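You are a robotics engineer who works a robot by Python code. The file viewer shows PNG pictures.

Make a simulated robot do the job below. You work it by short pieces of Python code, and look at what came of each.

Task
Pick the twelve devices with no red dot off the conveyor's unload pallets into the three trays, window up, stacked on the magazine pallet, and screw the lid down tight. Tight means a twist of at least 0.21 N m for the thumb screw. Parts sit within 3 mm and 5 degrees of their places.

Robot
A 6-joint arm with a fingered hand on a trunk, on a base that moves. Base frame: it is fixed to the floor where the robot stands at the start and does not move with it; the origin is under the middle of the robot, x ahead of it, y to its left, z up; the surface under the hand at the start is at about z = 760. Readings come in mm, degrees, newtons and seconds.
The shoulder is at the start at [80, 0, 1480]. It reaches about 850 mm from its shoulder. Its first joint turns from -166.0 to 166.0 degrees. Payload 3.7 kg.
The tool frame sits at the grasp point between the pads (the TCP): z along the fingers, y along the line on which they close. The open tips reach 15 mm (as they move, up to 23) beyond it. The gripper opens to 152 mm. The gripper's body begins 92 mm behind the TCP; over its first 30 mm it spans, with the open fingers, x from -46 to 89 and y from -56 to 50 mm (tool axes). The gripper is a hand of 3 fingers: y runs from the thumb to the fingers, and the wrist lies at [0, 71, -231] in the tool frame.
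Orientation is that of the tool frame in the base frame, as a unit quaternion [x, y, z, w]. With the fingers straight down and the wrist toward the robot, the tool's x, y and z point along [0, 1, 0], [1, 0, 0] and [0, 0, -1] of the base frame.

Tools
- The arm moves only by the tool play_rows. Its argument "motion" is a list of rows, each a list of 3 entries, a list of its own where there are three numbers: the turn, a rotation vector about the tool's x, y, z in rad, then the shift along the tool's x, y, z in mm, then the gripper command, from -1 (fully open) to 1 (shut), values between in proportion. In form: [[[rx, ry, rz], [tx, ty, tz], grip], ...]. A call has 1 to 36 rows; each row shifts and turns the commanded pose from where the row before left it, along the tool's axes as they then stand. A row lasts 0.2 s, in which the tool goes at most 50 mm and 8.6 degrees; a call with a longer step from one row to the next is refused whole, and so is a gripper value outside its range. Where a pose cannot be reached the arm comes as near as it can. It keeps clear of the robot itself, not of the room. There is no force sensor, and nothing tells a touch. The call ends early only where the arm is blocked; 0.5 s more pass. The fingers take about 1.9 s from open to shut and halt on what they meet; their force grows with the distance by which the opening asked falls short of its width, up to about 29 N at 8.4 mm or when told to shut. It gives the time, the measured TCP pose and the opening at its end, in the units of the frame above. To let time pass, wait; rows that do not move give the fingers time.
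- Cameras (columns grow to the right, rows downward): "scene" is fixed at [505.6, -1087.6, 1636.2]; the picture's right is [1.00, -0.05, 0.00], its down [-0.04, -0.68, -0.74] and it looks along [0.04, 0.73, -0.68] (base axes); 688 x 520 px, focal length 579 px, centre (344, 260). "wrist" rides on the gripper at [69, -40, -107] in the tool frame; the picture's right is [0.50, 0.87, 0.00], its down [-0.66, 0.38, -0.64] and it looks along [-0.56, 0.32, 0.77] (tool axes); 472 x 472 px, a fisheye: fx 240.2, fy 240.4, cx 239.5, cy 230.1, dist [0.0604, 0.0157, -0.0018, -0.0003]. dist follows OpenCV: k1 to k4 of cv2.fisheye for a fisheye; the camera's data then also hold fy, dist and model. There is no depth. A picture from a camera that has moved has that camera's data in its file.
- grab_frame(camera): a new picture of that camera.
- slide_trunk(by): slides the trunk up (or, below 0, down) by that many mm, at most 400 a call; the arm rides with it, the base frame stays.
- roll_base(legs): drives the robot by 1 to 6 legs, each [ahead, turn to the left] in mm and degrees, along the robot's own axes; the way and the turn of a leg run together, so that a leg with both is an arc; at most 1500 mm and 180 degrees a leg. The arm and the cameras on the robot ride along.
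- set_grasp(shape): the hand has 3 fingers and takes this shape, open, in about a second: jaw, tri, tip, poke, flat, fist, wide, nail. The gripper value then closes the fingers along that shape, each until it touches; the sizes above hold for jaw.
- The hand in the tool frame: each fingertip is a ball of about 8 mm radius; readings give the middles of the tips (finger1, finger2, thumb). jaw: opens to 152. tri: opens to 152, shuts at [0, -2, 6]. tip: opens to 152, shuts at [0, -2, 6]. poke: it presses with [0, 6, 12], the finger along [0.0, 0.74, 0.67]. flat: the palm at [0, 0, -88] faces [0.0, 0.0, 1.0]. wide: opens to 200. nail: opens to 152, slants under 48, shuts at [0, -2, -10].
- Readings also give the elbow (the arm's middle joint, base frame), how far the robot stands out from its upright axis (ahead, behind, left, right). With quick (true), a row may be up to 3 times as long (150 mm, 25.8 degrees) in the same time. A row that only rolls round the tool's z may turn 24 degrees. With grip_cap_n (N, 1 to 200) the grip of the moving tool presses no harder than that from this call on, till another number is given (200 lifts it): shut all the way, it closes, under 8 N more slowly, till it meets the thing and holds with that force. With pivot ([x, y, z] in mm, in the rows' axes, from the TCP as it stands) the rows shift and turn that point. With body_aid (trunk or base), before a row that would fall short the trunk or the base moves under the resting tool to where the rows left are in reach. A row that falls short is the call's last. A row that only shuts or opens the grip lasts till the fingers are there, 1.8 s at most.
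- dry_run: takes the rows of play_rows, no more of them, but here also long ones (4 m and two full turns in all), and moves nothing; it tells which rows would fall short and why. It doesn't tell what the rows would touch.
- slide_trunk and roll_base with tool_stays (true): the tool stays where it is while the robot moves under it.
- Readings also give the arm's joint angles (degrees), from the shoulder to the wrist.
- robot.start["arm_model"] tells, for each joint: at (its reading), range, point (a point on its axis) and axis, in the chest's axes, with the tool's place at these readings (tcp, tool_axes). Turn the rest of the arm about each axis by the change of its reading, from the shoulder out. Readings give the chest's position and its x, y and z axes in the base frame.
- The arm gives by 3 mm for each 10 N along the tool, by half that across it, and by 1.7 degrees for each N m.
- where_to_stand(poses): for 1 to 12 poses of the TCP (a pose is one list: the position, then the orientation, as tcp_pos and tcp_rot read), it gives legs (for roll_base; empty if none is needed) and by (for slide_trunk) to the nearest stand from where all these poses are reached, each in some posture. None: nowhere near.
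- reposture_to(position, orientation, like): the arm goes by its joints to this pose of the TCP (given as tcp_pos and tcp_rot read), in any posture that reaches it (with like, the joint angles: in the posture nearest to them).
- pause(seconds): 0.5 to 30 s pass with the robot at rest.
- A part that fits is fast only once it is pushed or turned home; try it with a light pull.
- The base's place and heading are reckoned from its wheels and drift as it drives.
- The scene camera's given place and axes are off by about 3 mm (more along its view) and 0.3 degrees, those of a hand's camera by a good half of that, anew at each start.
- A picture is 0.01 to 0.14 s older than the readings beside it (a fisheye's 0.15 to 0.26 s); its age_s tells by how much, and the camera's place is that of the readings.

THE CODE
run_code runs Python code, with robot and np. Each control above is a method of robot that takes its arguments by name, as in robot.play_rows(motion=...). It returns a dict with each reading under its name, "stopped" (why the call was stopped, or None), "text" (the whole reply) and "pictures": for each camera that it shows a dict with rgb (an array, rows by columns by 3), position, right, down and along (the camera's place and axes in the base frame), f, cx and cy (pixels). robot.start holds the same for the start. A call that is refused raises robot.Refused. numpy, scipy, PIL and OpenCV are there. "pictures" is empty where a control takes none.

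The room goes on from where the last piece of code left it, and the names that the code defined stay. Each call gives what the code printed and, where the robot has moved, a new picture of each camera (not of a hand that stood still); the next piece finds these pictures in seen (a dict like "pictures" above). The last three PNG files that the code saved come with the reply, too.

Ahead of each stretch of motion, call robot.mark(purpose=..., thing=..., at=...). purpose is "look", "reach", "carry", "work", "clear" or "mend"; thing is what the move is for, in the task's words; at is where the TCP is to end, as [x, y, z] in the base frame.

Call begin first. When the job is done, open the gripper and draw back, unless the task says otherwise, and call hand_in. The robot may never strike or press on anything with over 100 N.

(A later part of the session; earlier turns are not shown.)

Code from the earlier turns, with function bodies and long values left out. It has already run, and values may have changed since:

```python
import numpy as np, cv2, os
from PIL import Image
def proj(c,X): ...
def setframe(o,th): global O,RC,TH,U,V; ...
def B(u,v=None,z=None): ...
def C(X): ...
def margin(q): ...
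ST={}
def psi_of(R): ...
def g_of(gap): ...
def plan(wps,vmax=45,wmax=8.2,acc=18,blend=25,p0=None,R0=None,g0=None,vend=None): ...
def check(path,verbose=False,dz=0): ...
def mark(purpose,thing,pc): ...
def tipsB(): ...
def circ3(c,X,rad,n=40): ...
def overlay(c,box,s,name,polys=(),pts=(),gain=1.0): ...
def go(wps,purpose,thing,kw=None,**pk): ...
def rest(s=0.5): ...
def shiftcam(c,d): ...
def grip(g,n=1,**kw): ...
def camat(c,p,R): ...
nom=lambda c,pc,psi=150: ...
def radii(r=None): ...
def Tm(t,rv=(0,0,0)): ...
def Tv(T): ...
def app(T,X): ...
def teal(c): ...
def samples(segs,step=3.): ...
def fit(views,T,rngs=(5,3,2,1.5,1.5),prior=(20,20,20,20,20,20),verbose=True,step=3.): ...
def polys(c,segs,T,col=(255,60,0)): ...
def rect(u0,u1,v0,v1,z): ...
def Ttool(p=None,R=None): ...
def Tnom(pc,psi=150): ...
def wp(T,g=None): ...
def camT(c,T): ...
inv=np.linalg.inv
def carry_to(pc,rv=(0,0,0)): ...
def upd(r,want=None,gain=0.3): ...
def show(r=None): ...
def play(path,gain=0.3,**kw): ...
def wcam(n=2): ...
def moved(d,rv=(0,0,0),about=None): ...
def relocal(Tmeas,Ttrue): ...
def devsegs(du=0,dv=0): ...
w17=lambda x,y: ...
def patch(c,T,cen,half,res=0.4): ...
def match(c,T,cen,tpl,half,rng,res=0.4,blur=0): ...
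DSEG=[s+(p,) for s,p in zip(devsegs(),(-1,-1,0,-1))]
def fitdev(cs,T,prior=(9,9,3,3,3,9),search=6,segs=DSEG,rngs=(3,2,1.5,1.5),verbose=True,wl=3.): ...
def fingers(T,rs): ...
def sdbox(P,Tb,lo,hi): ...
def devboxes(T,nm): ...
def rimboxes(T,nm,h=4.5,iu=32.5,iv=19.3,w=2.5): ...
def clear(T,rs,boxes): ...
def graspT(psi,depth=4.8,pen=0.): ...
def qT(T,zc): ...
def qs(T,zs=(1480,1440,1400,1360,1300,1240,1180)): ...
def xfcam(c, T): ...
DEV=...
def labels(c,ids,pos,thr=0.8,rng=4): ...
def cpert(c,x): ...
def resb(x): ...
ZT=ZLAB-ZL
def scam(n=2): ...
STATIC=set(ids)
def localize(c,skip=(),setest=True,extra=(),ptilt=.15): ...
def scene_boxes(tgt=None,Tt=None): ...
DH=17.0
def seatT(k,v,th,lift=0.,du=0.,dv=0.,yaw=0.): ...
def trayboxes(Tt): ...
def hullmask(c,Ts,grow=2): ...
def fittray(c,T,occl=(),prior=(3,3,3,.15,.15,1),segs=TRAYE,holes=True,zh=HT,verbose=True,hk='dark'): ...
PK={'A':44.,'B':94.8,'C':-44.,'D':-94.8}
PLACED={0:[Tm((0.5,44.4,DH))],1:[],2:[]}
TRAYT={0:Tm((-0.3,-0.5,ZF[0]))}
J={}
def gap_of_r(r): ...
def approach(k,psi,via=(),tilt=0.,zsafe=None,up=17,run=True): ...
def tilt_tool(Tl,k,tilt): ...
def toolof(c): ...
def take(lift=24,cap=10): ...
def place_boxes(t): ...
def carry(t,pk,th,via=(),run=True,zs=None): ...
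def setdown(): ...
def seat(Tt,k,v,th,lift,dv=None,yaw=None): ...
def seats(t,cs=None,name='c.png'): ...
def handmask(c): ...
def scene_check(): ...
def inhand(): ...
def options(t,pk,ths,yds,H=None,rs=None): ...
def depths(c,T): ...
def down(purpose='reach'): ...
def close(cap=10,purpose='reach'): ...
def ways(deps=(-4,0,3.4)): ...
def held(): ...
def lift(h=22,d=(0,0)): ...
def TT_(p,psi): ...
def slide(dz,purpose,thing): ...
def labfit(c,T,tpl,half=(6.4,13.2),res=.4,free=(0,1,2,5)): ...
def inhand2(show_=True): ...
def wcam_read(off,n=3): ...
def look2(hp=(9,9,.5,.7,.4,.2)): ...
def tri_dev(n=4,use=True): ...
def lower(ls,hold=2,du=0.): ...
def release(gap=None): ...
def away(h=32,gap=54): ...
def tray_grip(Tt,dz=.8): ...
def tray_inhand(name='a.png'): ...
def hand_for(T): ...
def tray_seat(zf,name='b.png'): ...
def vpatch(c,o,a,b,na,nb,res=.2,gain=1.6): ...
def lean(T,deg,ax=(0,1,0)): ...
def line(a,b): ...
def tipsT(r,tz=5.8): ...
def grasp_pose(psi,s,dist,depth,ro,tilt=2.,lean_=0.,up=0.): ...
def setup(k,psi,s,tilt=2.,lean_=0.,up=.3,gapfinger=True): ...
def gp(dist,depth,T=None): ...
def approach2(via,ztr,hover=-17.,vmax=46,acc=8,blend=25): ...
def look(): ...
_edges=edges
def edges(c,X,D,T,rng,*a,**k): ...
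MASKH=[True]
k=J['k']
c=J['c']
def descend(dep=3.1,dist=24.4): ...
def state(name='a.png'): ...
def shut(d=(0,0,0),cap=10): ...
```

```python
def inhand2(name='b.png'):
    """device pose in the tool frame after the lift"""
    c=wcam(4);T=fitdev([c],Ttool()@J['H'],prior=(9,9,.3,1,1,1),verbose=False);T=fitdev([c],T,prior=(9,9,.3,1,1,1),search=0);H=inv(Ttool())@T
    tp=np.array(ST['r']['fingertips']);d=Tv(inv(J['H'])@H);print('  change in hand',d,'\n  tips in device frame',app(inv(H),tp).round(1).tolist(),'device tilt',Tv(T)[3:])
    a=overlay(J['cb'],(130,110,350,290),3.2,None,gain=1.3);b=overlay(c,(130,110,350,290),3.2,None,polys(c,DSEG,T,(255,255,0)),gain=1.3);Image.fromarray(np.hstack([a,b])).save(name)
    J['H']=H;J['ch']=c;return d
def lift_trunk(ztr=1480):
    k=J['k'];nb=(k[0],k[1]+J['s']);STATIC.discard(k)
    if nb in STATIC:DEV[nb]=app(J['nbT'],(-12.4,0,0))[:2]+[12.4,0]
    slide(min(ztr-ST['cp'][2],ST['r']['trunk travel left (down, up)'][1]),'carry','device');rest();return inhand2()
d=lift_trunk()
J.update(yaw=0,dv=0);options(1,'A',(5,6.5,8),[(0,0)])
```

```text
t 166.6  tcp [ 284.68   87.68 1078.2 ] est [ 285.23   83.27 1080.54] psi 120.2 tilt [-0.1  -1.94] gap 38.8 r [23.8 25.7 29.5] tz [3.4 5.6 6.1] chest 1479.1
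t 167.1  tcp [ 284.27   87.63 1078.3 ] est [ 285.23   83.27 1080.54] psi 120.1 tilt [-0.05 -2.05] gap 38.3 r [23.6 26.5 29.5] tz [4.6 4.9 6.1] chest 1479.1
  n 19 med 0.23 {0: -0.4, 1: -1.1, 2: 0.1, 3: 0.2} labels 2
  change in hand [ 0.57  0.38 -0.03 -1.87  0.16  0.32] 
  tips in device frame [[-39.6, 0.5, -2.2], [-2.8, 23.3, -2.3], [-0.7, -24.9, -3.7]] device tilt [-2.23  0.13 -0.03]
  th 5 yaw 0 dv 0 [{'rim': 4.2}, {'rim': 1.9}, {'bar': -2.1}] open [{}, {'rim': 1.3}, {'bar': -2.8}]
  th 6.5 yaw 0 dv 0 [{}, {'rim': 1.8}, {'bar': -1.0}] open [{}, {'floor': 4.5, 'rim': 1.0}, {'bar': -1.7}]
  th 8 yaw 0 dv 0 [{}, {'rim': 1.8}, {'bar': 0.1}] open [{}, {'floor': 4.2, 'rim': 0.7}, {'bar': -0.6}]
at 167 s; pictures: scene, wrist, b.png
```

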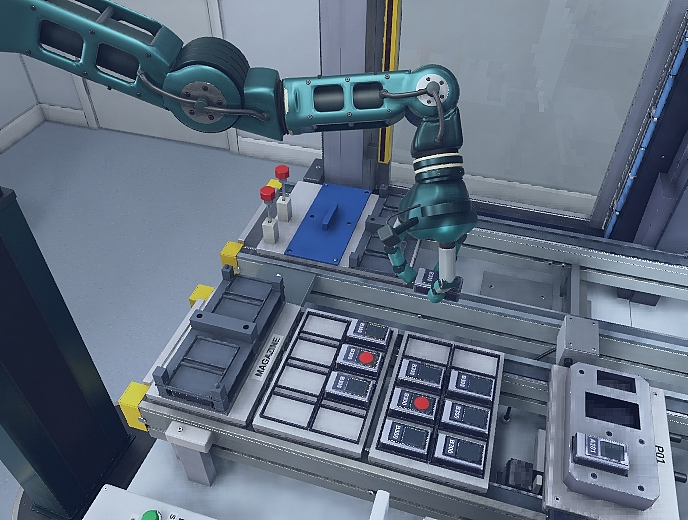

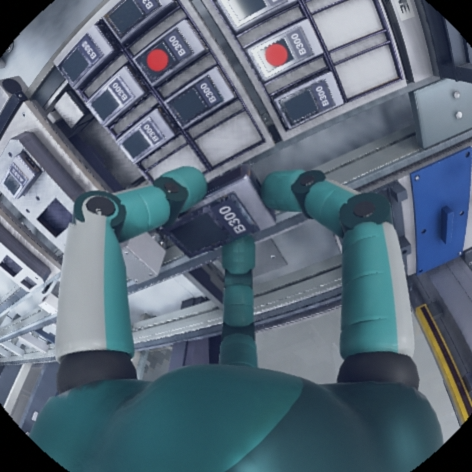

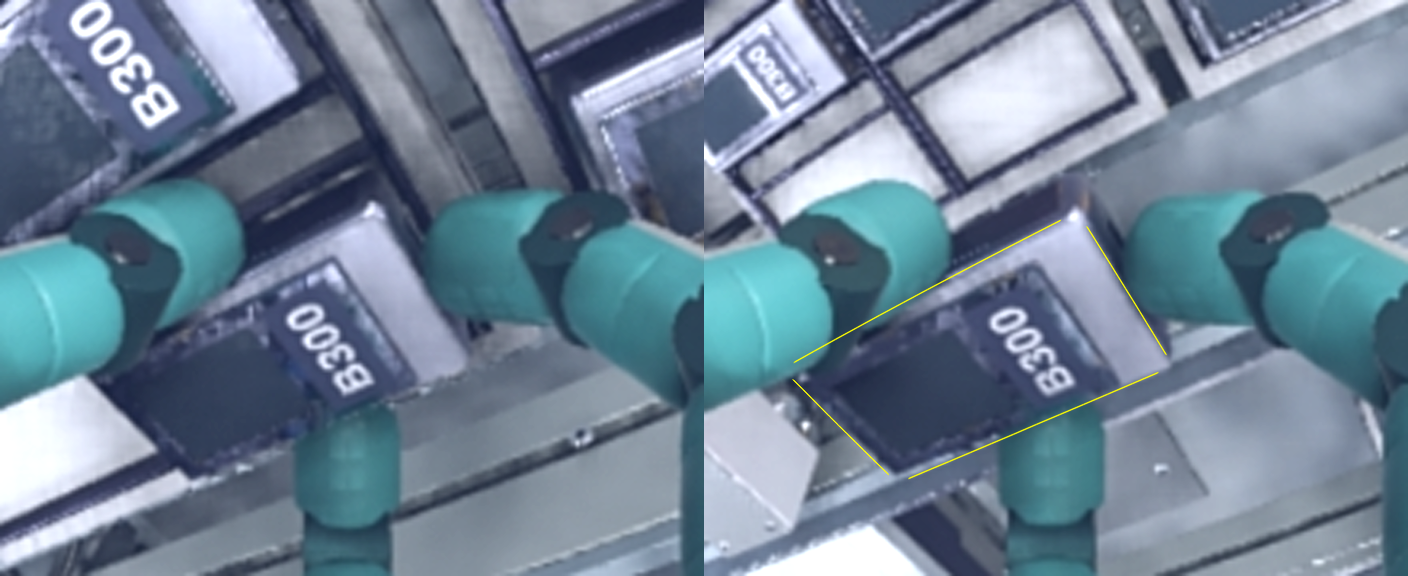

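```python
H0=J['H']@inv(Tm(d[:3],d[3:]))
def by_fingers(H,t0,t1):
    """in-hand pose after the pinching fingertips went from t0 to t1 (tool frame), if they did not slip"""
    a=app(inv(H),np.array(t0));b=app(inv(H),np.array(t1));o=np.argsort(a[:,1]);i,j=o[0],o[2];dz=b[:,2]-a[:,2]
    th=np.degrees((dz[j]-dz[i])/(a[j,1]-a[i,1]));m=(a[i]+a[j])/2;dm=(b[i]+b[j])/2-m
    return H@Tm(m+dm)@Tm((0,0,0),(th,0,0))@Tm(-m)
t0=tipsT([23.8,26.4,29.5]);t0[:,2]=[3.4,6,6.1];t1=np.array(ST['r']['fingertips'])
H1=by_fingers(H0,t0,t1);T=fitdev([J['ch']],Ttool()@H1,prior=(9,9,.1,.15,.5,.5),search=0);J['H']=inv(Ttool())@T;J['tips']=t1
print(Tv(inv(H1)@J['H']),app(inv(J['H']),t1).round(1).tolist(),Tv(T)[3:])
options(1,'A',(5,6.5,8),[(0,0)])
def hover_pose(t,pk,th,h):return seat(TRAYT[t],t,PK[pk],th,h)@inv(J['H'])
for th in(3,5,6.5):print(th,[round(margin(qT(hover_pose(1,'A',th,h),1480)[0]),1) for h in(2,12,25,40)])
```

```text
n 16 med 0.37 {0: 0.1, 2: 1.0, 3: 0.5} labels 2
[ 0.1   0.03 -0.01 -0.02  0.29 -0.19] [[-39.3, 0.2, -2.9], [-2.7, 23.3, -4.2], [-0.2, -24.8, -2.9]] [ 0.92  0.25 -0.53]
  th 5 yaw 0 dv 0 [{'rim': 3.5}, {'floor': 3.2, 'rim': 0.1}, {'bar': -1.2}] open [{}, {'floor': 2.7, 'rim': -0.7}, {'bar': -1.9}]
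  th 6.5 yaw 0 dv 0 [{'rim': 3.9}, {'floor': 3.0, 'rim': -0.0}, {'bar': -0.2}] open [{}, {'floor': 2.4, 'rim': -1.0}, {'bar': -0.9}]
  th 8 yaw 0 dv 0 [{'rim': 4.3}, {'floor': 2.8, 'rim': -0.1}, {'bar': 0.8}] open [{}, {'floor': 2.2, 'rim': -1.3}, {'bar': 0.2}]
3 [np.float64(7.7), np.float64(6.3), np.float64(4.4), np.float64(2.2)]
5 [np.float64(6.9), np.float64(5.5), np.float64(3.7), np.float64(1.7)]
6.5 [np.float64(6.4), np.float64(5.0), np.float64(3.3), np.float64(1.3)]
at 167 s; pictures: none, as the robot has not moved
```

```python
def carry2(t,pk,th,via=(),h0=27,h1=13,vmax=40):
    J.update(t=t,v=PK[pk],th=th,purpose='carry')
    hi=Tm((6,0,0))@seat(TRAYT[t],t,PK[pk],th,h0)@inv(J['H']);pre=seat(TRAYT[t],t,PK[pk],th,h1)@inv(J['H'])
    go(list(via)+[wp(hi),wp(pre)],'carry','device',vmax=vmax,acc=9,blend=18,vend=4,kw=dict(gain=0));rest();look3()
def look3(hp=(9,9,.1,.15,.5,.4),use=True):
    t1=np.array(ST['r']['fingertips']);J['H']=by_fingers(J['H'],J['tips'],t1);J['tips']=t1
    look2(hp);return tri_dev(5,use)
carry2(1,'A',7)
```

```text
margins [27, 24, 20, 16, 13, 11, 9, 7, 5, 4, 4, 4, 5]
t 170.2  tcp [-16.12  49.28 992.7 ] est [-15.84  45.96 996.26] psi 120.7 tilt [ 0.22 -9.86] gap 39.3 r [23.3 26.5 27.5] tz [4.3 4.9 6.1] chest 1479.1
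  err [-0.29  3.32 -3.56]
t 170.7  tcp [-16.09  49.18 992.9 ] est [-15.84  45.96 996.26] psi 120.7 tilt [ 0.22 -9.86] gap 39.6 r [23.3 26.5 27.5] tz [4.3 4.9 6.1] chest 1479.1
  n 14 med 0.44 {0: -0.2, 1: 0.9, 2: -1.1, 3: 0.6} labels 2
  tray n 112 med 0.27 {0: 0.1, 1: 0.3, 2: -0.1, 3: 0.4, 4: 0.3, 5: -0.9, 6: -0.2, 7: -0.4} holes [array([ 2.4, -0.7]), array([ 0.7, -0. ])] -> [ -0.42  -3.22 964.39  -0.03   0.22   0.31]
  start [  0.51  -2.49 963.58  -0.01  -0.02   0.17] change in hand [ 0.94  0.1   0.01 -0.    0.02  0.08] 
  device in tray [ 0.57 49.15 30.06 -6.88 -0.18 -0.25] seat [ 0.   46.2  19.04 -7.    0.    0.  ]
  bottom corners [[-30.5, -14.4, 15.2], [-30.3, 20.9, 10.9], [31.5, -14.7, 15.4], [31.7, 20.7, 11.2]]
  tips in tray [[-38.6, 48.4, 27.4], [-2.1, 71.1, 23.2], [-1.6, 24.7, 30.0]]
  scene check 0.25269678 [-3.86  5.2   0.  ]
  scene score 0.25 [-3.86  5.2 ] along ray -4.84 left [-0.98  1.37]
at 171 s; pictures: scene, wrist, c.png
```

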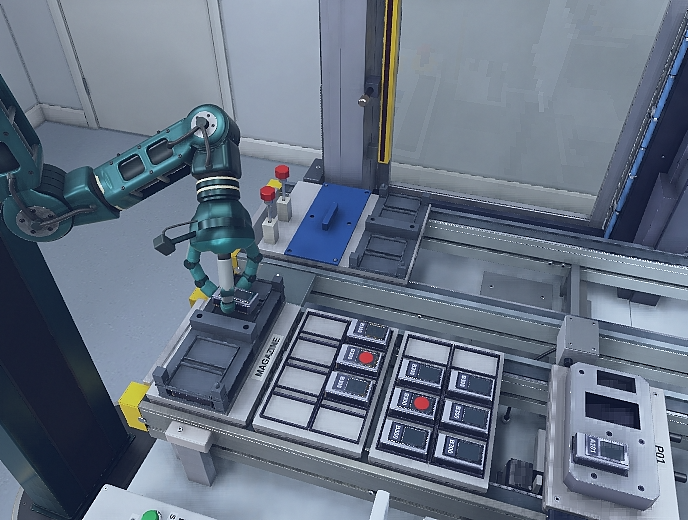

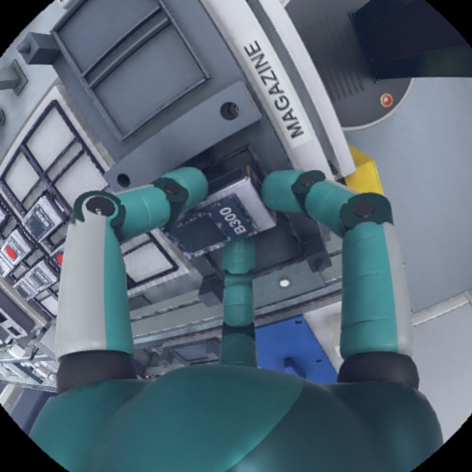

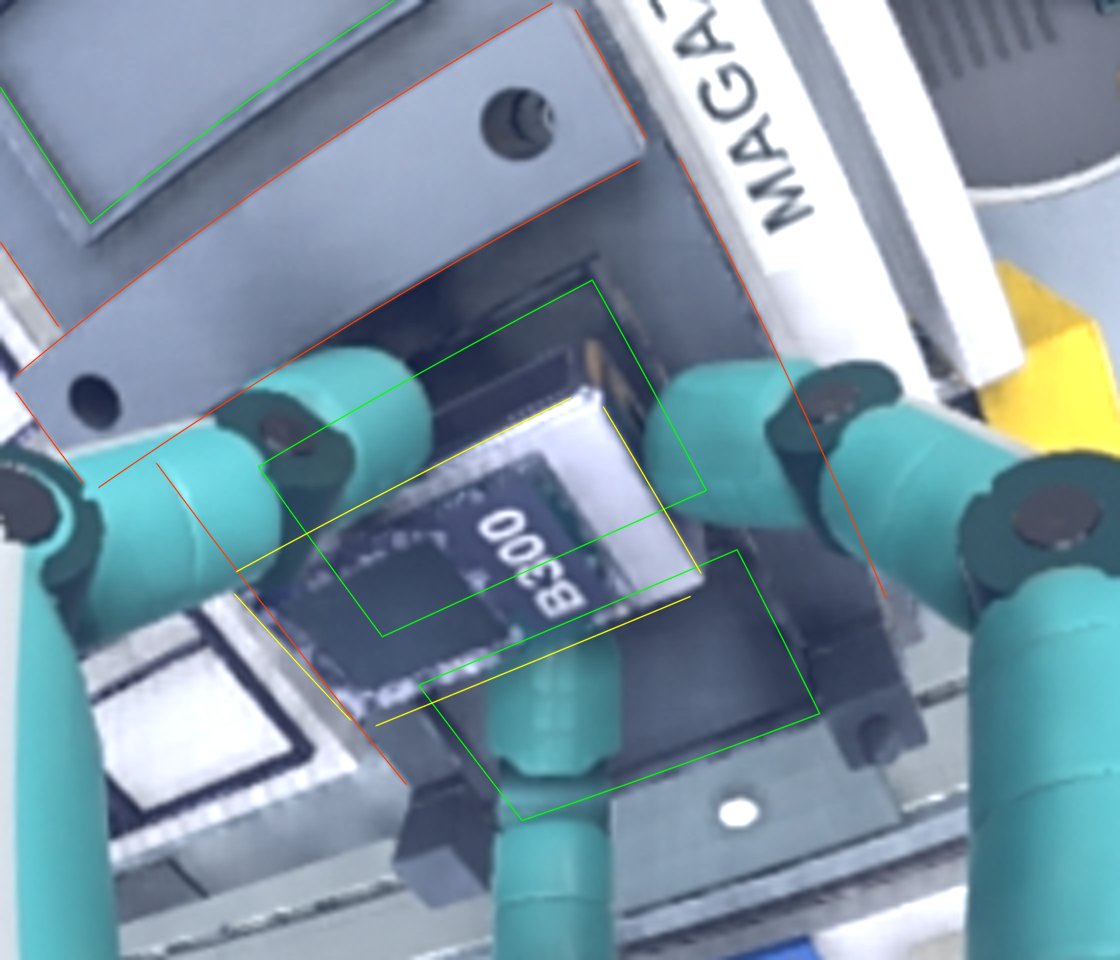

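```python
c=wcam(6);S=scam(6);Td=Ttool()@J['H'];Tt=J['Tt'];W=TRAYT[1]@inv(Tt)
for pr in[(9,9,3,3,3,3),(9,9,.1,3,3,3),(9,9,3,.1,.1,3)]:
    T=fitdev([c],Td,prior=pr,search=0,rngs=(4,3,2,1.5));print(Tv(inv(Td)@T),app(inv(T)@Ttool(),J['tips']).round(1).tolist())
T=fitdev([c],Td,prior=(9,9,3,3,3,3),search=0,rngs=(4,3,2,1.5),verbose=False)
a=overlay(c,(140,130,320,290),3.6,None,gain=1.4);b=overlay(c,(140,130,320,290),3.6,None,polys(c,DSEG,T,(255,255,0)),gain=1.4);Image.fromarray(np.hstack([a,b])).save('a.png')
a=overlay(S,(200,275,270,330),9,None,gain=1.5);b=overlay(S,(200,275,270,330),9,None,polys(S,DSEG,W@T,(255,255,0)),gain=1.5);Image.fromarray(np.hstack([a,b])).save('b.png')
```

```text
n 20 med 0.37 {0: -0.6, 1: -0.2, 2: 0.2, 3: 0.6} labels 2
[-0.16 -0.88  0.08 -4.88  1.27 -0.58] [[-38.9, 0.2, -3.5], [-2.8, 23.7, -2.3], [-1.6, -23.1, -5.0]]
  n 20 med 0.37 {0: -0.6, 1: -0.2, 2: 0.1, 3: 0.6} labels 2
[-0.09 -0.79 -0.1  -4.77  1.26 -0.61] [[-39.0, 0.0, -3.3], [-2.9, 23.6, -2.2], [-1.6, -23.2, -4.8]]
  n 21 med 0.38 {0: -0.2, 1: 0.1, 2: 0.5, 3: 0.0} labels 2
[ 1.23  1.09 -3.99 -0.01  0.18 -1.41] [[-40.3, -2.6, 1.3], [-4.5, 21.4, -0.2], [-2.6, -25.4, 1.0]]
at 171 s; pictures: a.png, b.png
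```

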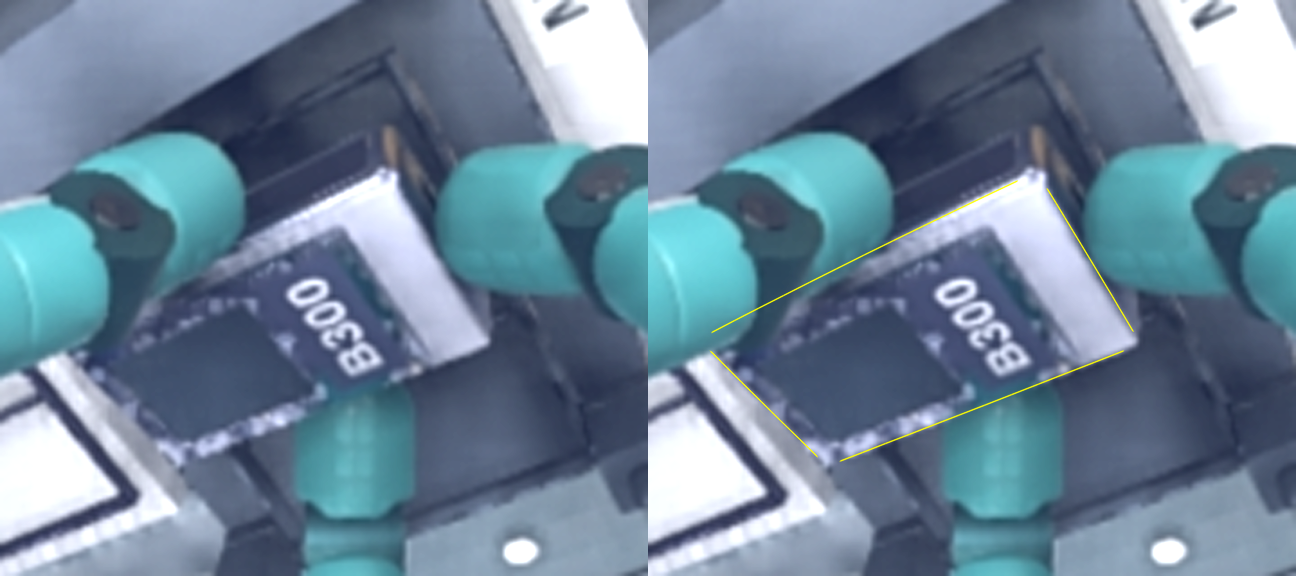

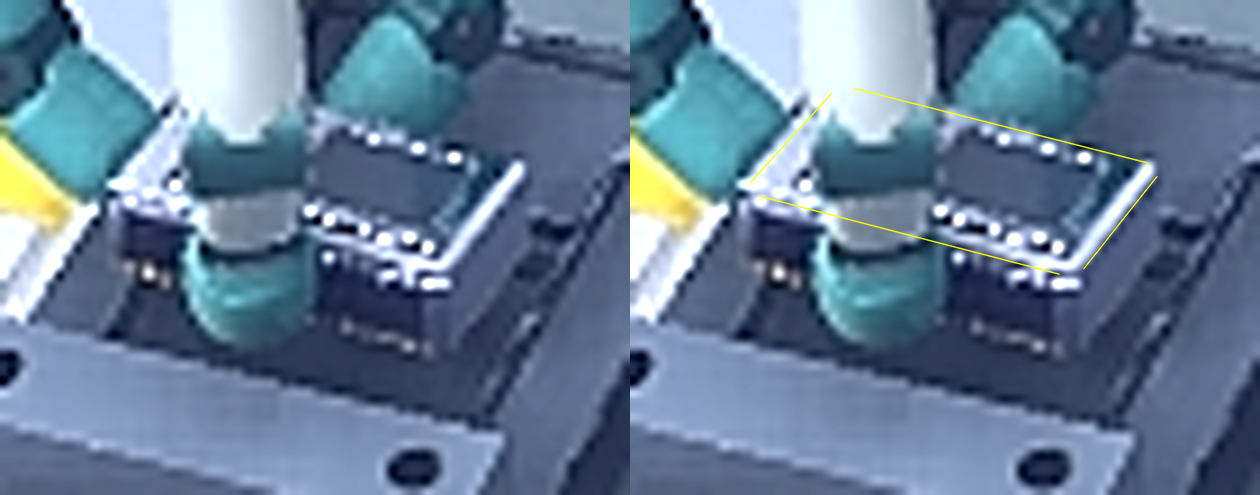

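```python
BOX=DSEG+[((-31,-17.8,0),(-31,-17.8,-17)),((-31,-17.8,-17),(10,-17.8,-17)),((-31,-17.8,-17),(-31,10,-17))]
cb=J['cb'];Tb=J['Td']
ims=[overlay(cb,(205,150,295,240),7,None,gain=1.9),overlay(c,(205,150,295,240),7,None,gain=1.6)]
ims2=[overlay(cb,(205,150,295,240),7,None,polys(cb,BOX,Tb,(255,255,0)),gain=1.9),overlay(c,(205,150,295,240),7,None,polys(c,BOX,T,(255,255,0))+polys(c,BOX,Td,(255,0,0)),gain=1.6)]
Image.fromarray(np.vstack([np.hstack(ims),np.hstack(ims2)])).save('a.png')
```

```text
at 171 s; pictures: a.png
```

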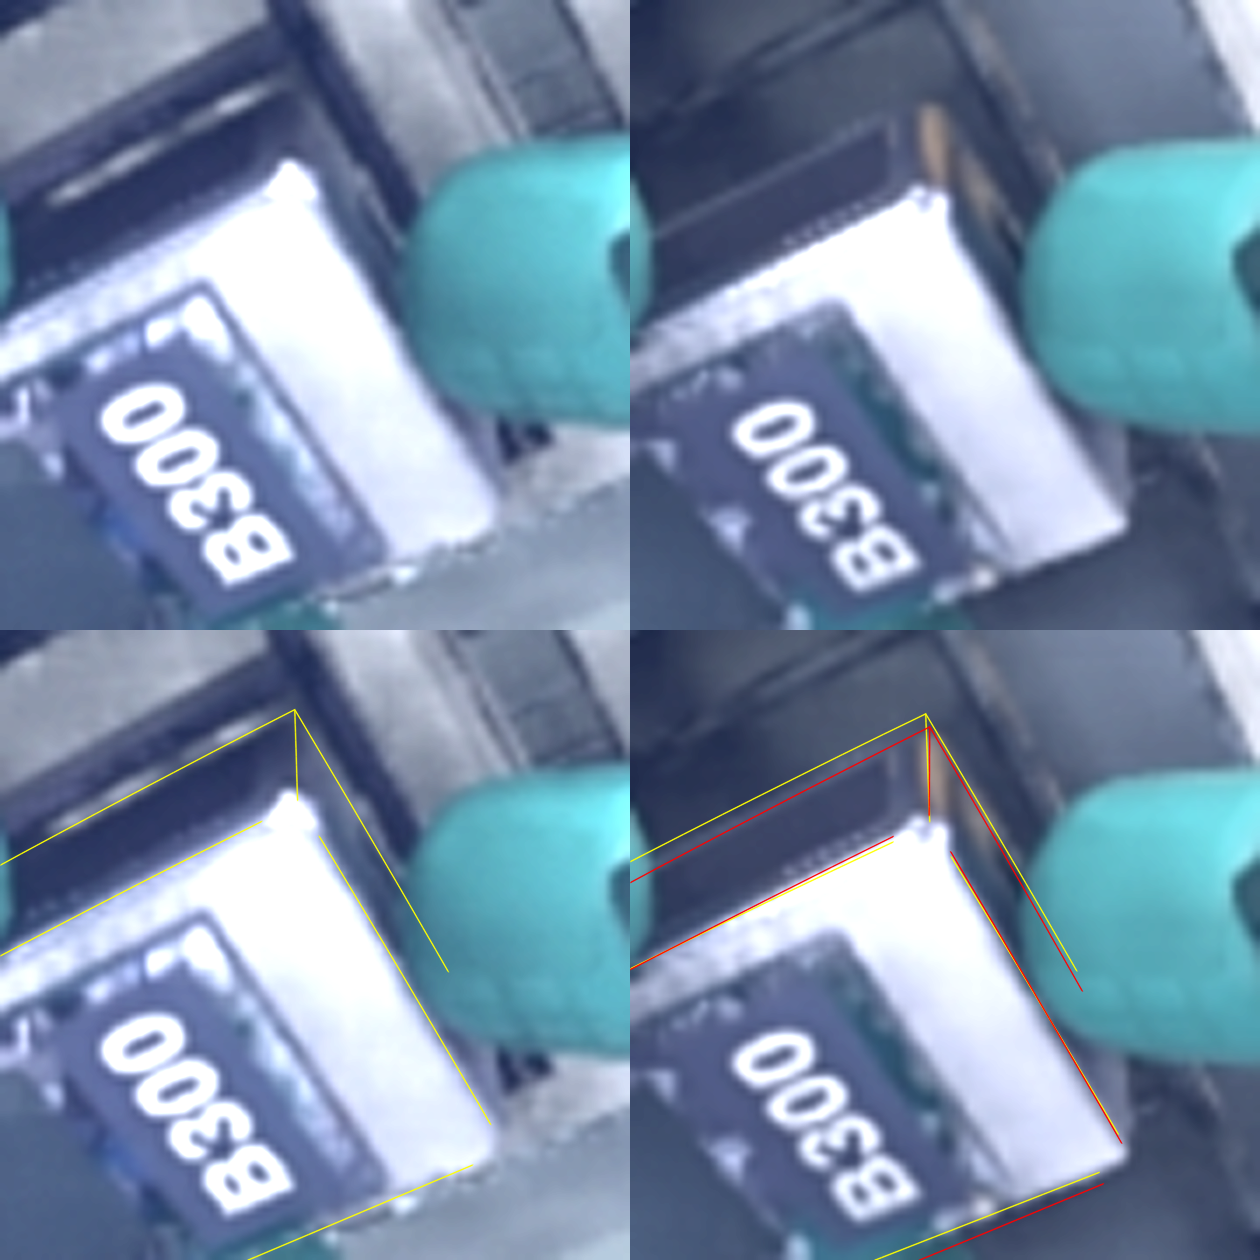

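```python
T=fitdev([c],Td@Tm((0,0,0),(-3.2,.6,0)),prior=(9,9,.3,.1,.1,.6),search=0,rngs=(4,3,2,1.5));J['H']=inv(Ttool())@T
rel=inv(J['Tt'])@T;print(Tv(rel),app(inv(J['H']),J['tips']).round(1).tolist());J.update(th=9.8,dv=-.1,yaw=0)
Ts=seat(J['Tt'],1,44,J['th'],.8)@inv(J['H']);print(app(inv(J['Tt'])@Ts,J['tips']).round(1).tolist())
def lower(ls,hold=2,du=0.):
    t,v,th=J['t'],J['v'],J['th'];Tt=J['Tt'];assert np.abs(Tv(inv(TRAYT[t])@Tt)).max()<5
    path=plan([wp(Tm((du,0,0))@seat(Tt,t,v,th,l)@inv(J['H'])) for l in ls],vmax=3.5,acc=3,blend=1.5,vend=2);path+=[path[-1]]*hold
    print('margins',check(path));mark(J.get('purpose','carry'),'device',C(path[-1][0]));play(path,gain=0)
    look3((9,9,.1,.5,.3,.3),False);d=Tv(J['rel'])-Tv(seat(np.eye(4),t,v,th,0));print('  off seat',d);return d
d=lower((7.5,.8))
```

```text
n 20 med 0.55 {0: -0.2, 1: 0.5, 2: 0.6, 3: 0.7} labels 2
[  0.51  48.36  29.97 -10.08   0.52  -1.19] [[-39.1, -0.3, -2.9], [-3.1, 23.5, -2.8], [-1.6, -23.3, -4.1]]
[[-39.1, 46.3, 17.8], [-3.1, 69.8, 13.9], [-1.6, 23.3, 20.5]]
margins [6, 6, 7, 7, 7, 7]
t 172.4  tcp [-16.84  47.74 984.9 ] est [-16.4   44.29 986.77] psi 122.1 tilt [ 0.95 -9.82] gap 39.0 r [23.2 26.5 27.5] tz [4.6 4.9 6.1] chest 1479.1
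  err [-0.44  3.45 -1.87]
  n 21 med 0.37 {0: -0.3, 1: -0.5, 2: 0.4, 3: 0.5} labels 2
  tray n 117 med 0.15 {0: 0.2, 1: -0.1, 2: -0.1, 3: 0.0, 4: 0.1, 5: -0.6, 6: 0.2, 7: -1.0} holes [array([ 2.3, -0.6])] -> [ -0.76  -3.23 963.    -0.01  -0.03   0.18]
  start [  0.49  -2.65 961.84   0.25   0.07  -0.03] change in hand [ 0.21  0.09  0.01 -0.36  0.09 -0.07] 
  device in tray [  0.52  47.16  21.95 -10.19   0.33   0.08] seat [ 0.   47.05 19.78 -9.8   0.    0.  ]
  bottom corners [[-30.5, -17.4, 8.5], [-30.6, 17.6, 2.2], [31.5, -17.3, 8.2], [31.4, 17.7, 1.9]]
  tips in tray [[-38.6, 45.6, 19.1], [-2.8, 69.8, 15.2], [-1.2, 23.4, 21.9]]
  scene check 0.35511765 [-2.9  5.2  0. ]
  scene score 0.36 [-2.89  5.2 ] along ray -3.54 left [-1.04  1.51]
  off seat [ 0.52  0.1   2.17 -0.39  0.33  0.08]
at 172 s; pictures: scene, wrist, c.png
```

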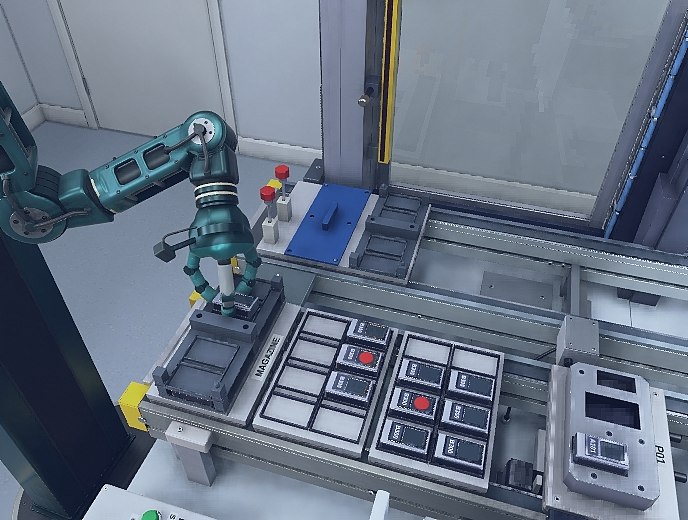

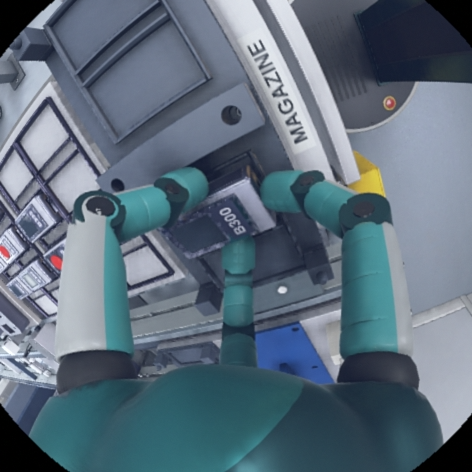

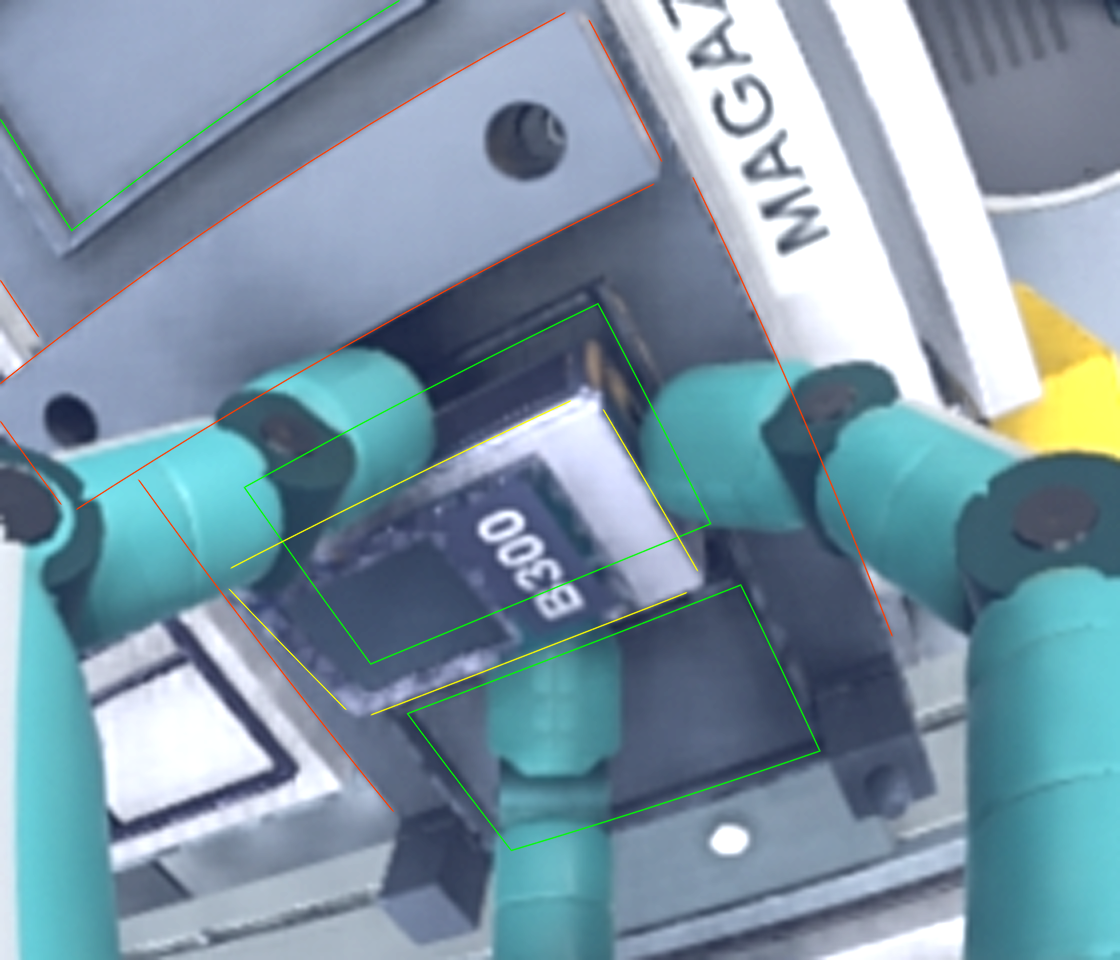

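```python
sh=release(48)
```

```text
t 173.9  tcp [-17.16  47.73 984.7 ] est [-16.4   44.29 986.77] psi 122.2 tilt [ 0.96 -9.81] gap 47.8 r [26.6 28.9 32. ] tz [5.1 4.4 5. ] chest 1480.6
  free radius 32.0 short by [5.4 3.1 0. ]
  n 29 med 0.26 {0: -0.1, 1: -1.1, 2: 0.1, 3: 0.3} labels 2
  if flat [ 0.81 44.12 17.   -0.   -0.   -0.35]
  scene check 0.022754675 [-4.95  5.2   0.  ]
at 174 s; pictures: scene, wrist, c.png
```

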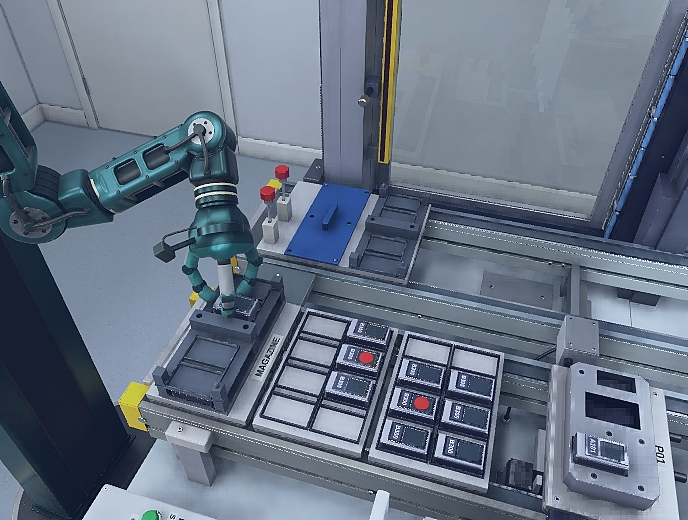

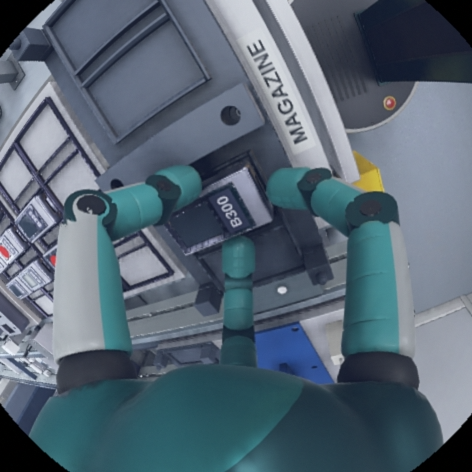

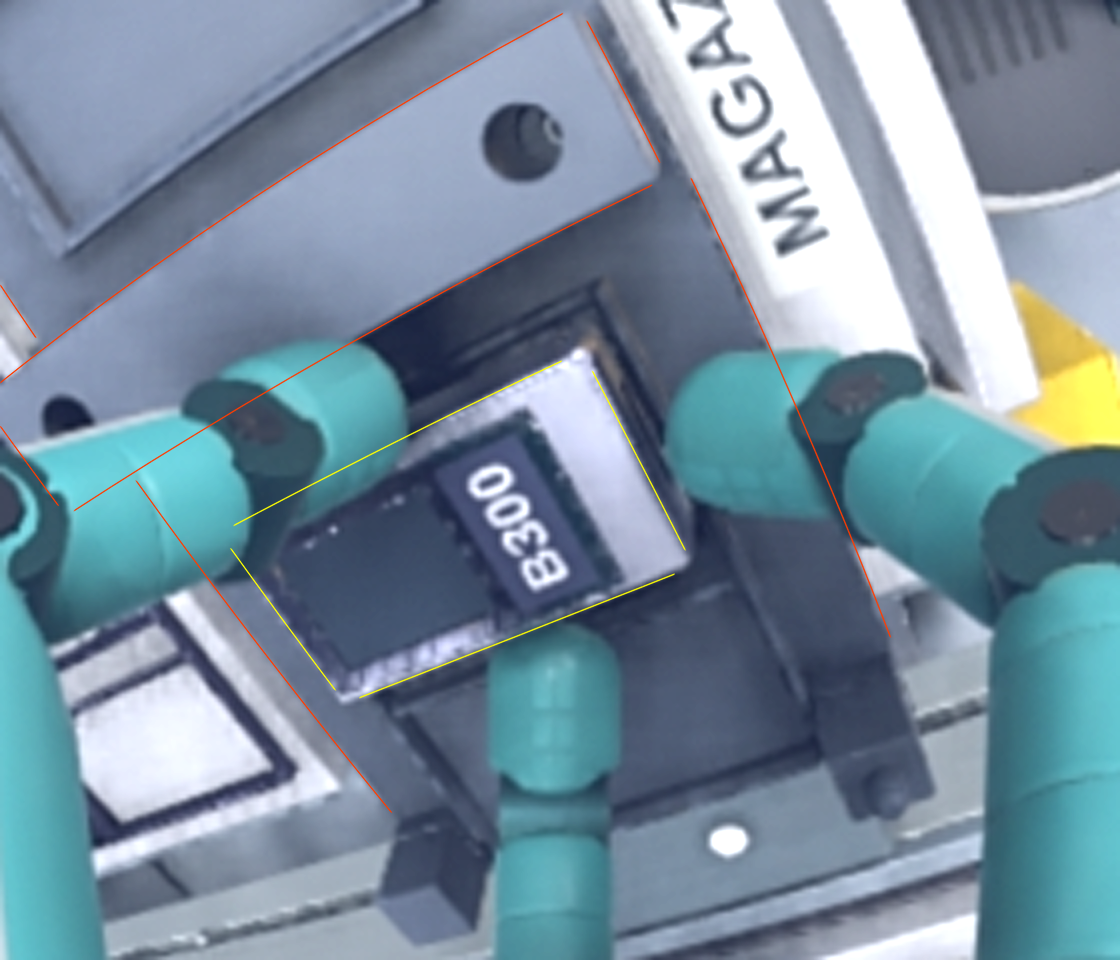

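```python
PLACED[1].append(Tm((.7,44.1,DH)))
def away(h=30,gap=56):
    s=np.sign(J['v']);tl=Tv(Ttool()@inv(TT_((0,0,0),psi_of(ST['R']))))[3]
    return [wp(moved(np.array([0,0,6.])),g_of(gap)),wp(moved(np.array([14,0,h]),(-tl*.4,0,0)))]
def best_trunk(dmax=594):
    Tg=gp(24.4,3,Tm((*DEV[J['k']],ZT)))
    for z in range(1480,1100,-5):
        if qT(Tg,z)[1]<=dmax:return z
via=away();setup((2,2),124.5,-1);z=best_trunk();print(z)
approach2(via,z)
seats(1)
```

```text
1390
margins [6, 6, 6, 8, 11, 14, 18, 22, 26, 30, 33, 35]
t 176.8  tcp [ 286.65   29.65 1049.1 ] est [ 285.41   26.67 1051.98] psi 124.6 tilt [ 0.13 -2.  ] gap 48.1 r [32.3 32.3 32.1] tz [6.1 6.3 6.7] chest 1480.6
  err [ 1.24  2.98 -2.88]
t 178.5  tcp [285.75  30.07 959.1 ] est [285.41  26.67 962.08] psi 124.6 tilt [ 0.23 -1.94] gap 48.1 r [32.3 32.3 32.1] tz [6.1 6.3 6.7] chest 1390.7
t 179.0  tcp [285.79  29.97 958.6 ] est [285.41  26.67 962.08] psi 124.6 tilt [ 0.13 -2.  ] gap 48.1 r [32.3 32.3 32.1] tz [6.1 6.3 6.7] chest 1390.7
  loc [(1, 1), (1, 2), (2, 0), (2, 1), (2, 2), (3, 0), (3, 1), (3, 2)] corr [ 0.52  1.46 -1.79 -0.15 -0.14 -0.26] sd [0.17 0.26 0.1 ] res 1.23 | tool [286.49  27.69 960.21] reading-tool [-0.7   2.29 -1.61]
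  n 42 med 0.25 {0: -0.1, 1: -0.7, 2: 0.0, 3: -0.1} labels 2
  device [299.99  25.87 939.5   -0.    -0.    -0.72] map [299.96  26.06] tips [[-45.7, -1.6, 14.6], [0.2, 30.7, 13.3], [4.8, -25.0, 15.0]]
  neighbour [299.91 -26.67 939.5   -0.    -0.01   0.76] [299.87 -27.  ]
  pocket   44.1 scene score 0.92 off [-0.51 -1.13]
at 179 s; pictures: scene, wrist, a.png, c.png
```

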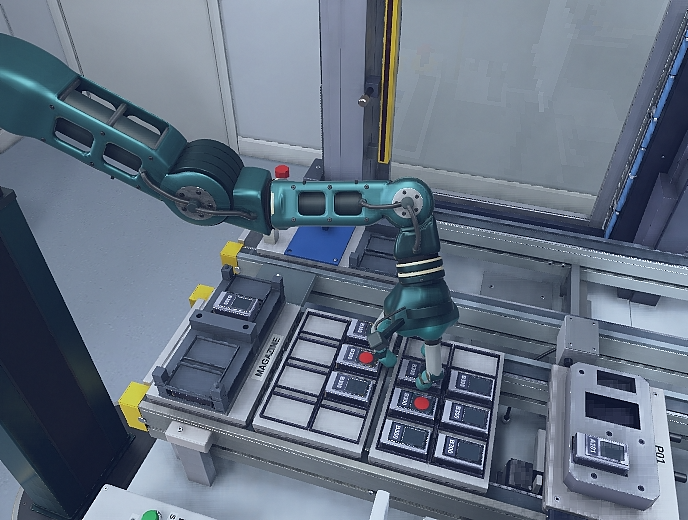

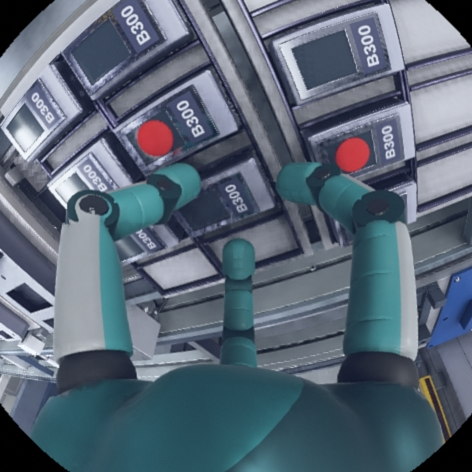

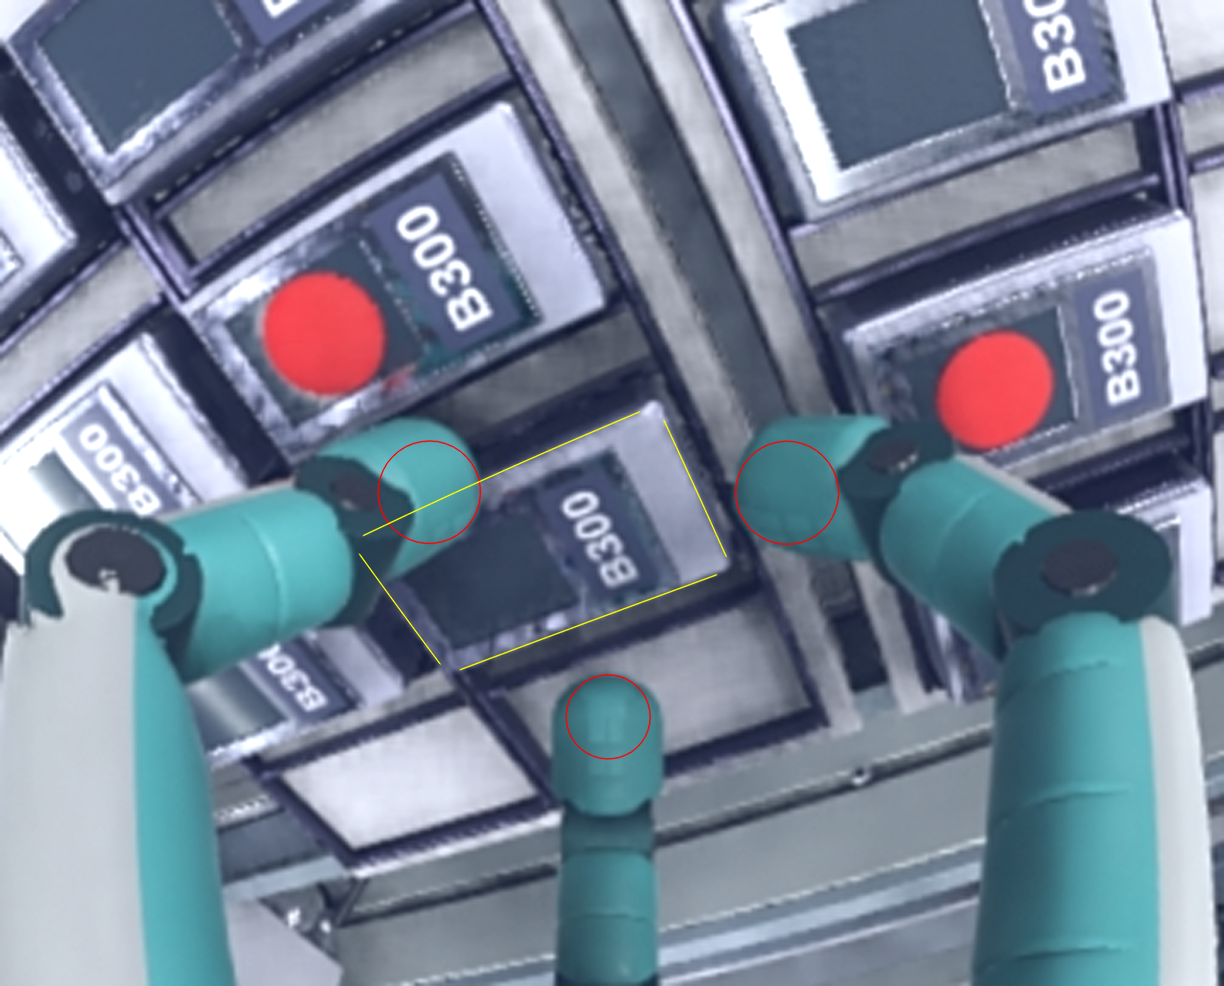

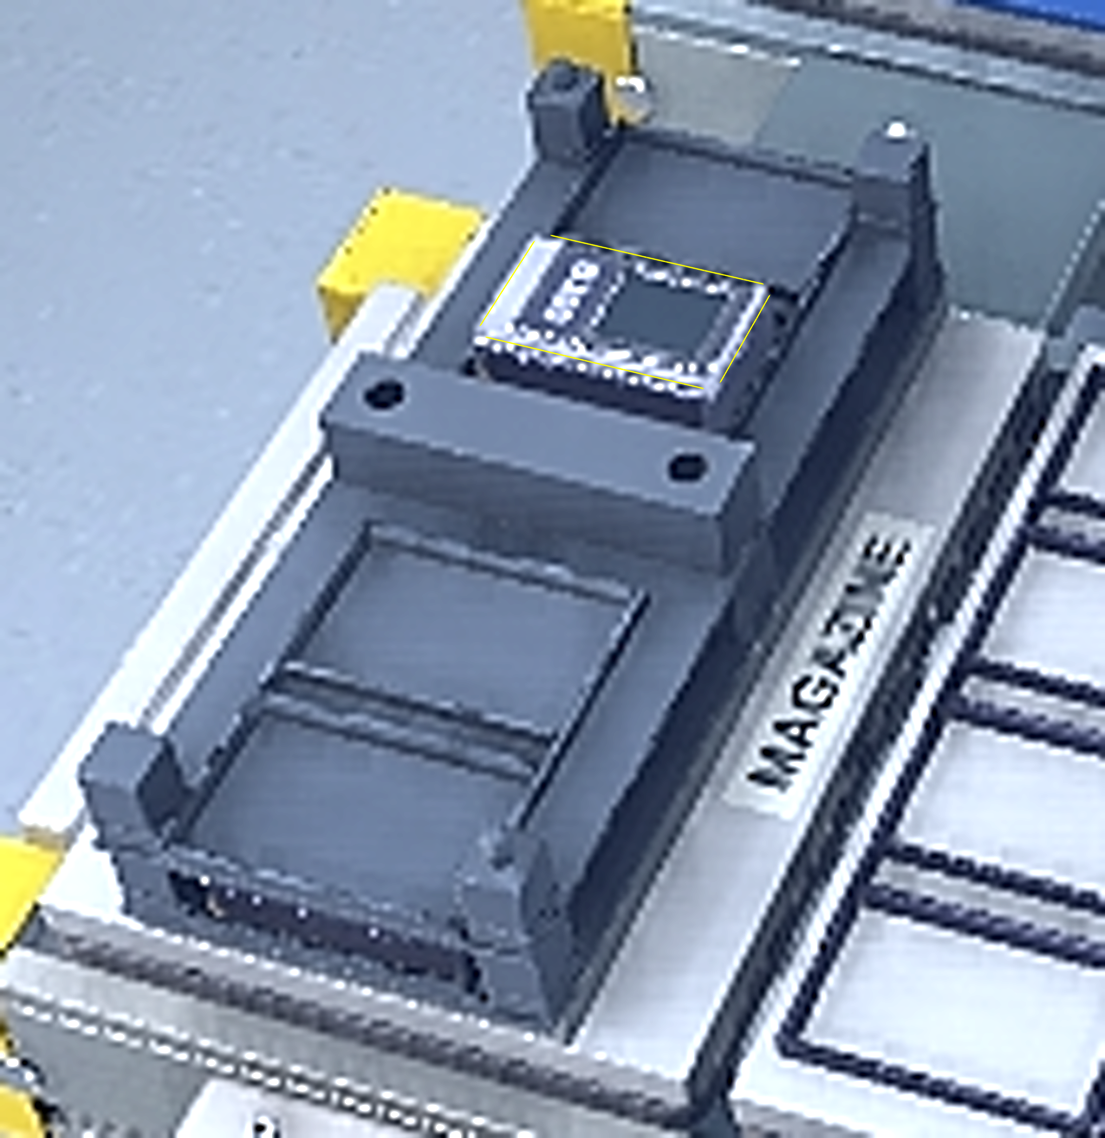

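```python
def descend(dep=3.1,off=0.):
    g=g_of(gap_of_r(J['ro']));P_=lambda T:(B(T[:3,3]),RC@T[:3,:3],g)
    if J['gf']:
        path=plan([wp(gp(25.8,-7),g),wp(gp(25.8,-2.2))],vmax=6,acc=4,blend=1.5,vend=2.5)
        path+=[P_(gp(a-off*f,b)) for a,b,f in((27.3,-1.8,.8),(27.8,-1.6,1),(26.4,-.4,1),(25.3,1.4,1),(24.6,dep,1),(24.6,dep,1))]
    else:
        d=J['ro']*.866;path=plan([wp(gp(d,-7),g),wp(gp(d,dep))],vmax=6,acc=4,blend=1.5,vend=2);path+=[path[-1]]
    print('margins',check(path));mark('reach','device',C(path[-1][0]));play(path,gain=0);return state()
J['T']=J['Td']=fitdev([J['c']],J['T']@Tm((0,0,0),(0,0,.7)),prior=(9,9,.05,.05,.05,.2));print(Tv(J['T']))
D=descend(3.1,.9)
```

```text
n 42 med 0.31 {0: -0.0, 1: -0.8, 2: 0.3, 3: -0.1} labels 2
[299.98  25.99 939.5   -0.    -0.    -0.12]
margins [36, 37, 38, 38, 39, 39, 38, 37, 37, 37]
t 181.5  tcp [284.41  30.54 942.5 ] est [285.43  28.61 941.29] psi 124.5 tilt [-0.03 -1.95] gap 48.7 r [32.3 30.5 32.9] tz [6.1 4.9 5.4] chest 1390.2
  err [-1.02  1.92  1.21]
  loc [(1, 1), (1, 2), (2, 0), (3, 2)] corr [-1.4   0.35  1.66 -0.43 -0.51 -0.32] sd [0.24 0.32 0.08] res 0.86 | tool [285.34  27.97 942.77] reading-tool [-0.93  2.57 -0.27]
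  n 30 med 0.35 {0: -0.3, 1: -1.3, 2: 0.3, 3: 0.1} labels 2
  hand off [-0.09 -0.64  1.49] device moved [-0.18  0.61  0.   -0.   -0.   -0.  ] 
  tips [[-46.6, -1.5, -3.0], [-0.9, 28.4, -2.7], [4.1, -26.1, -0.8]]
  neighbour moved [-0.2  -0.24] yaw 0.4
at 181 s; pictures: scene, wrist, a.png
```

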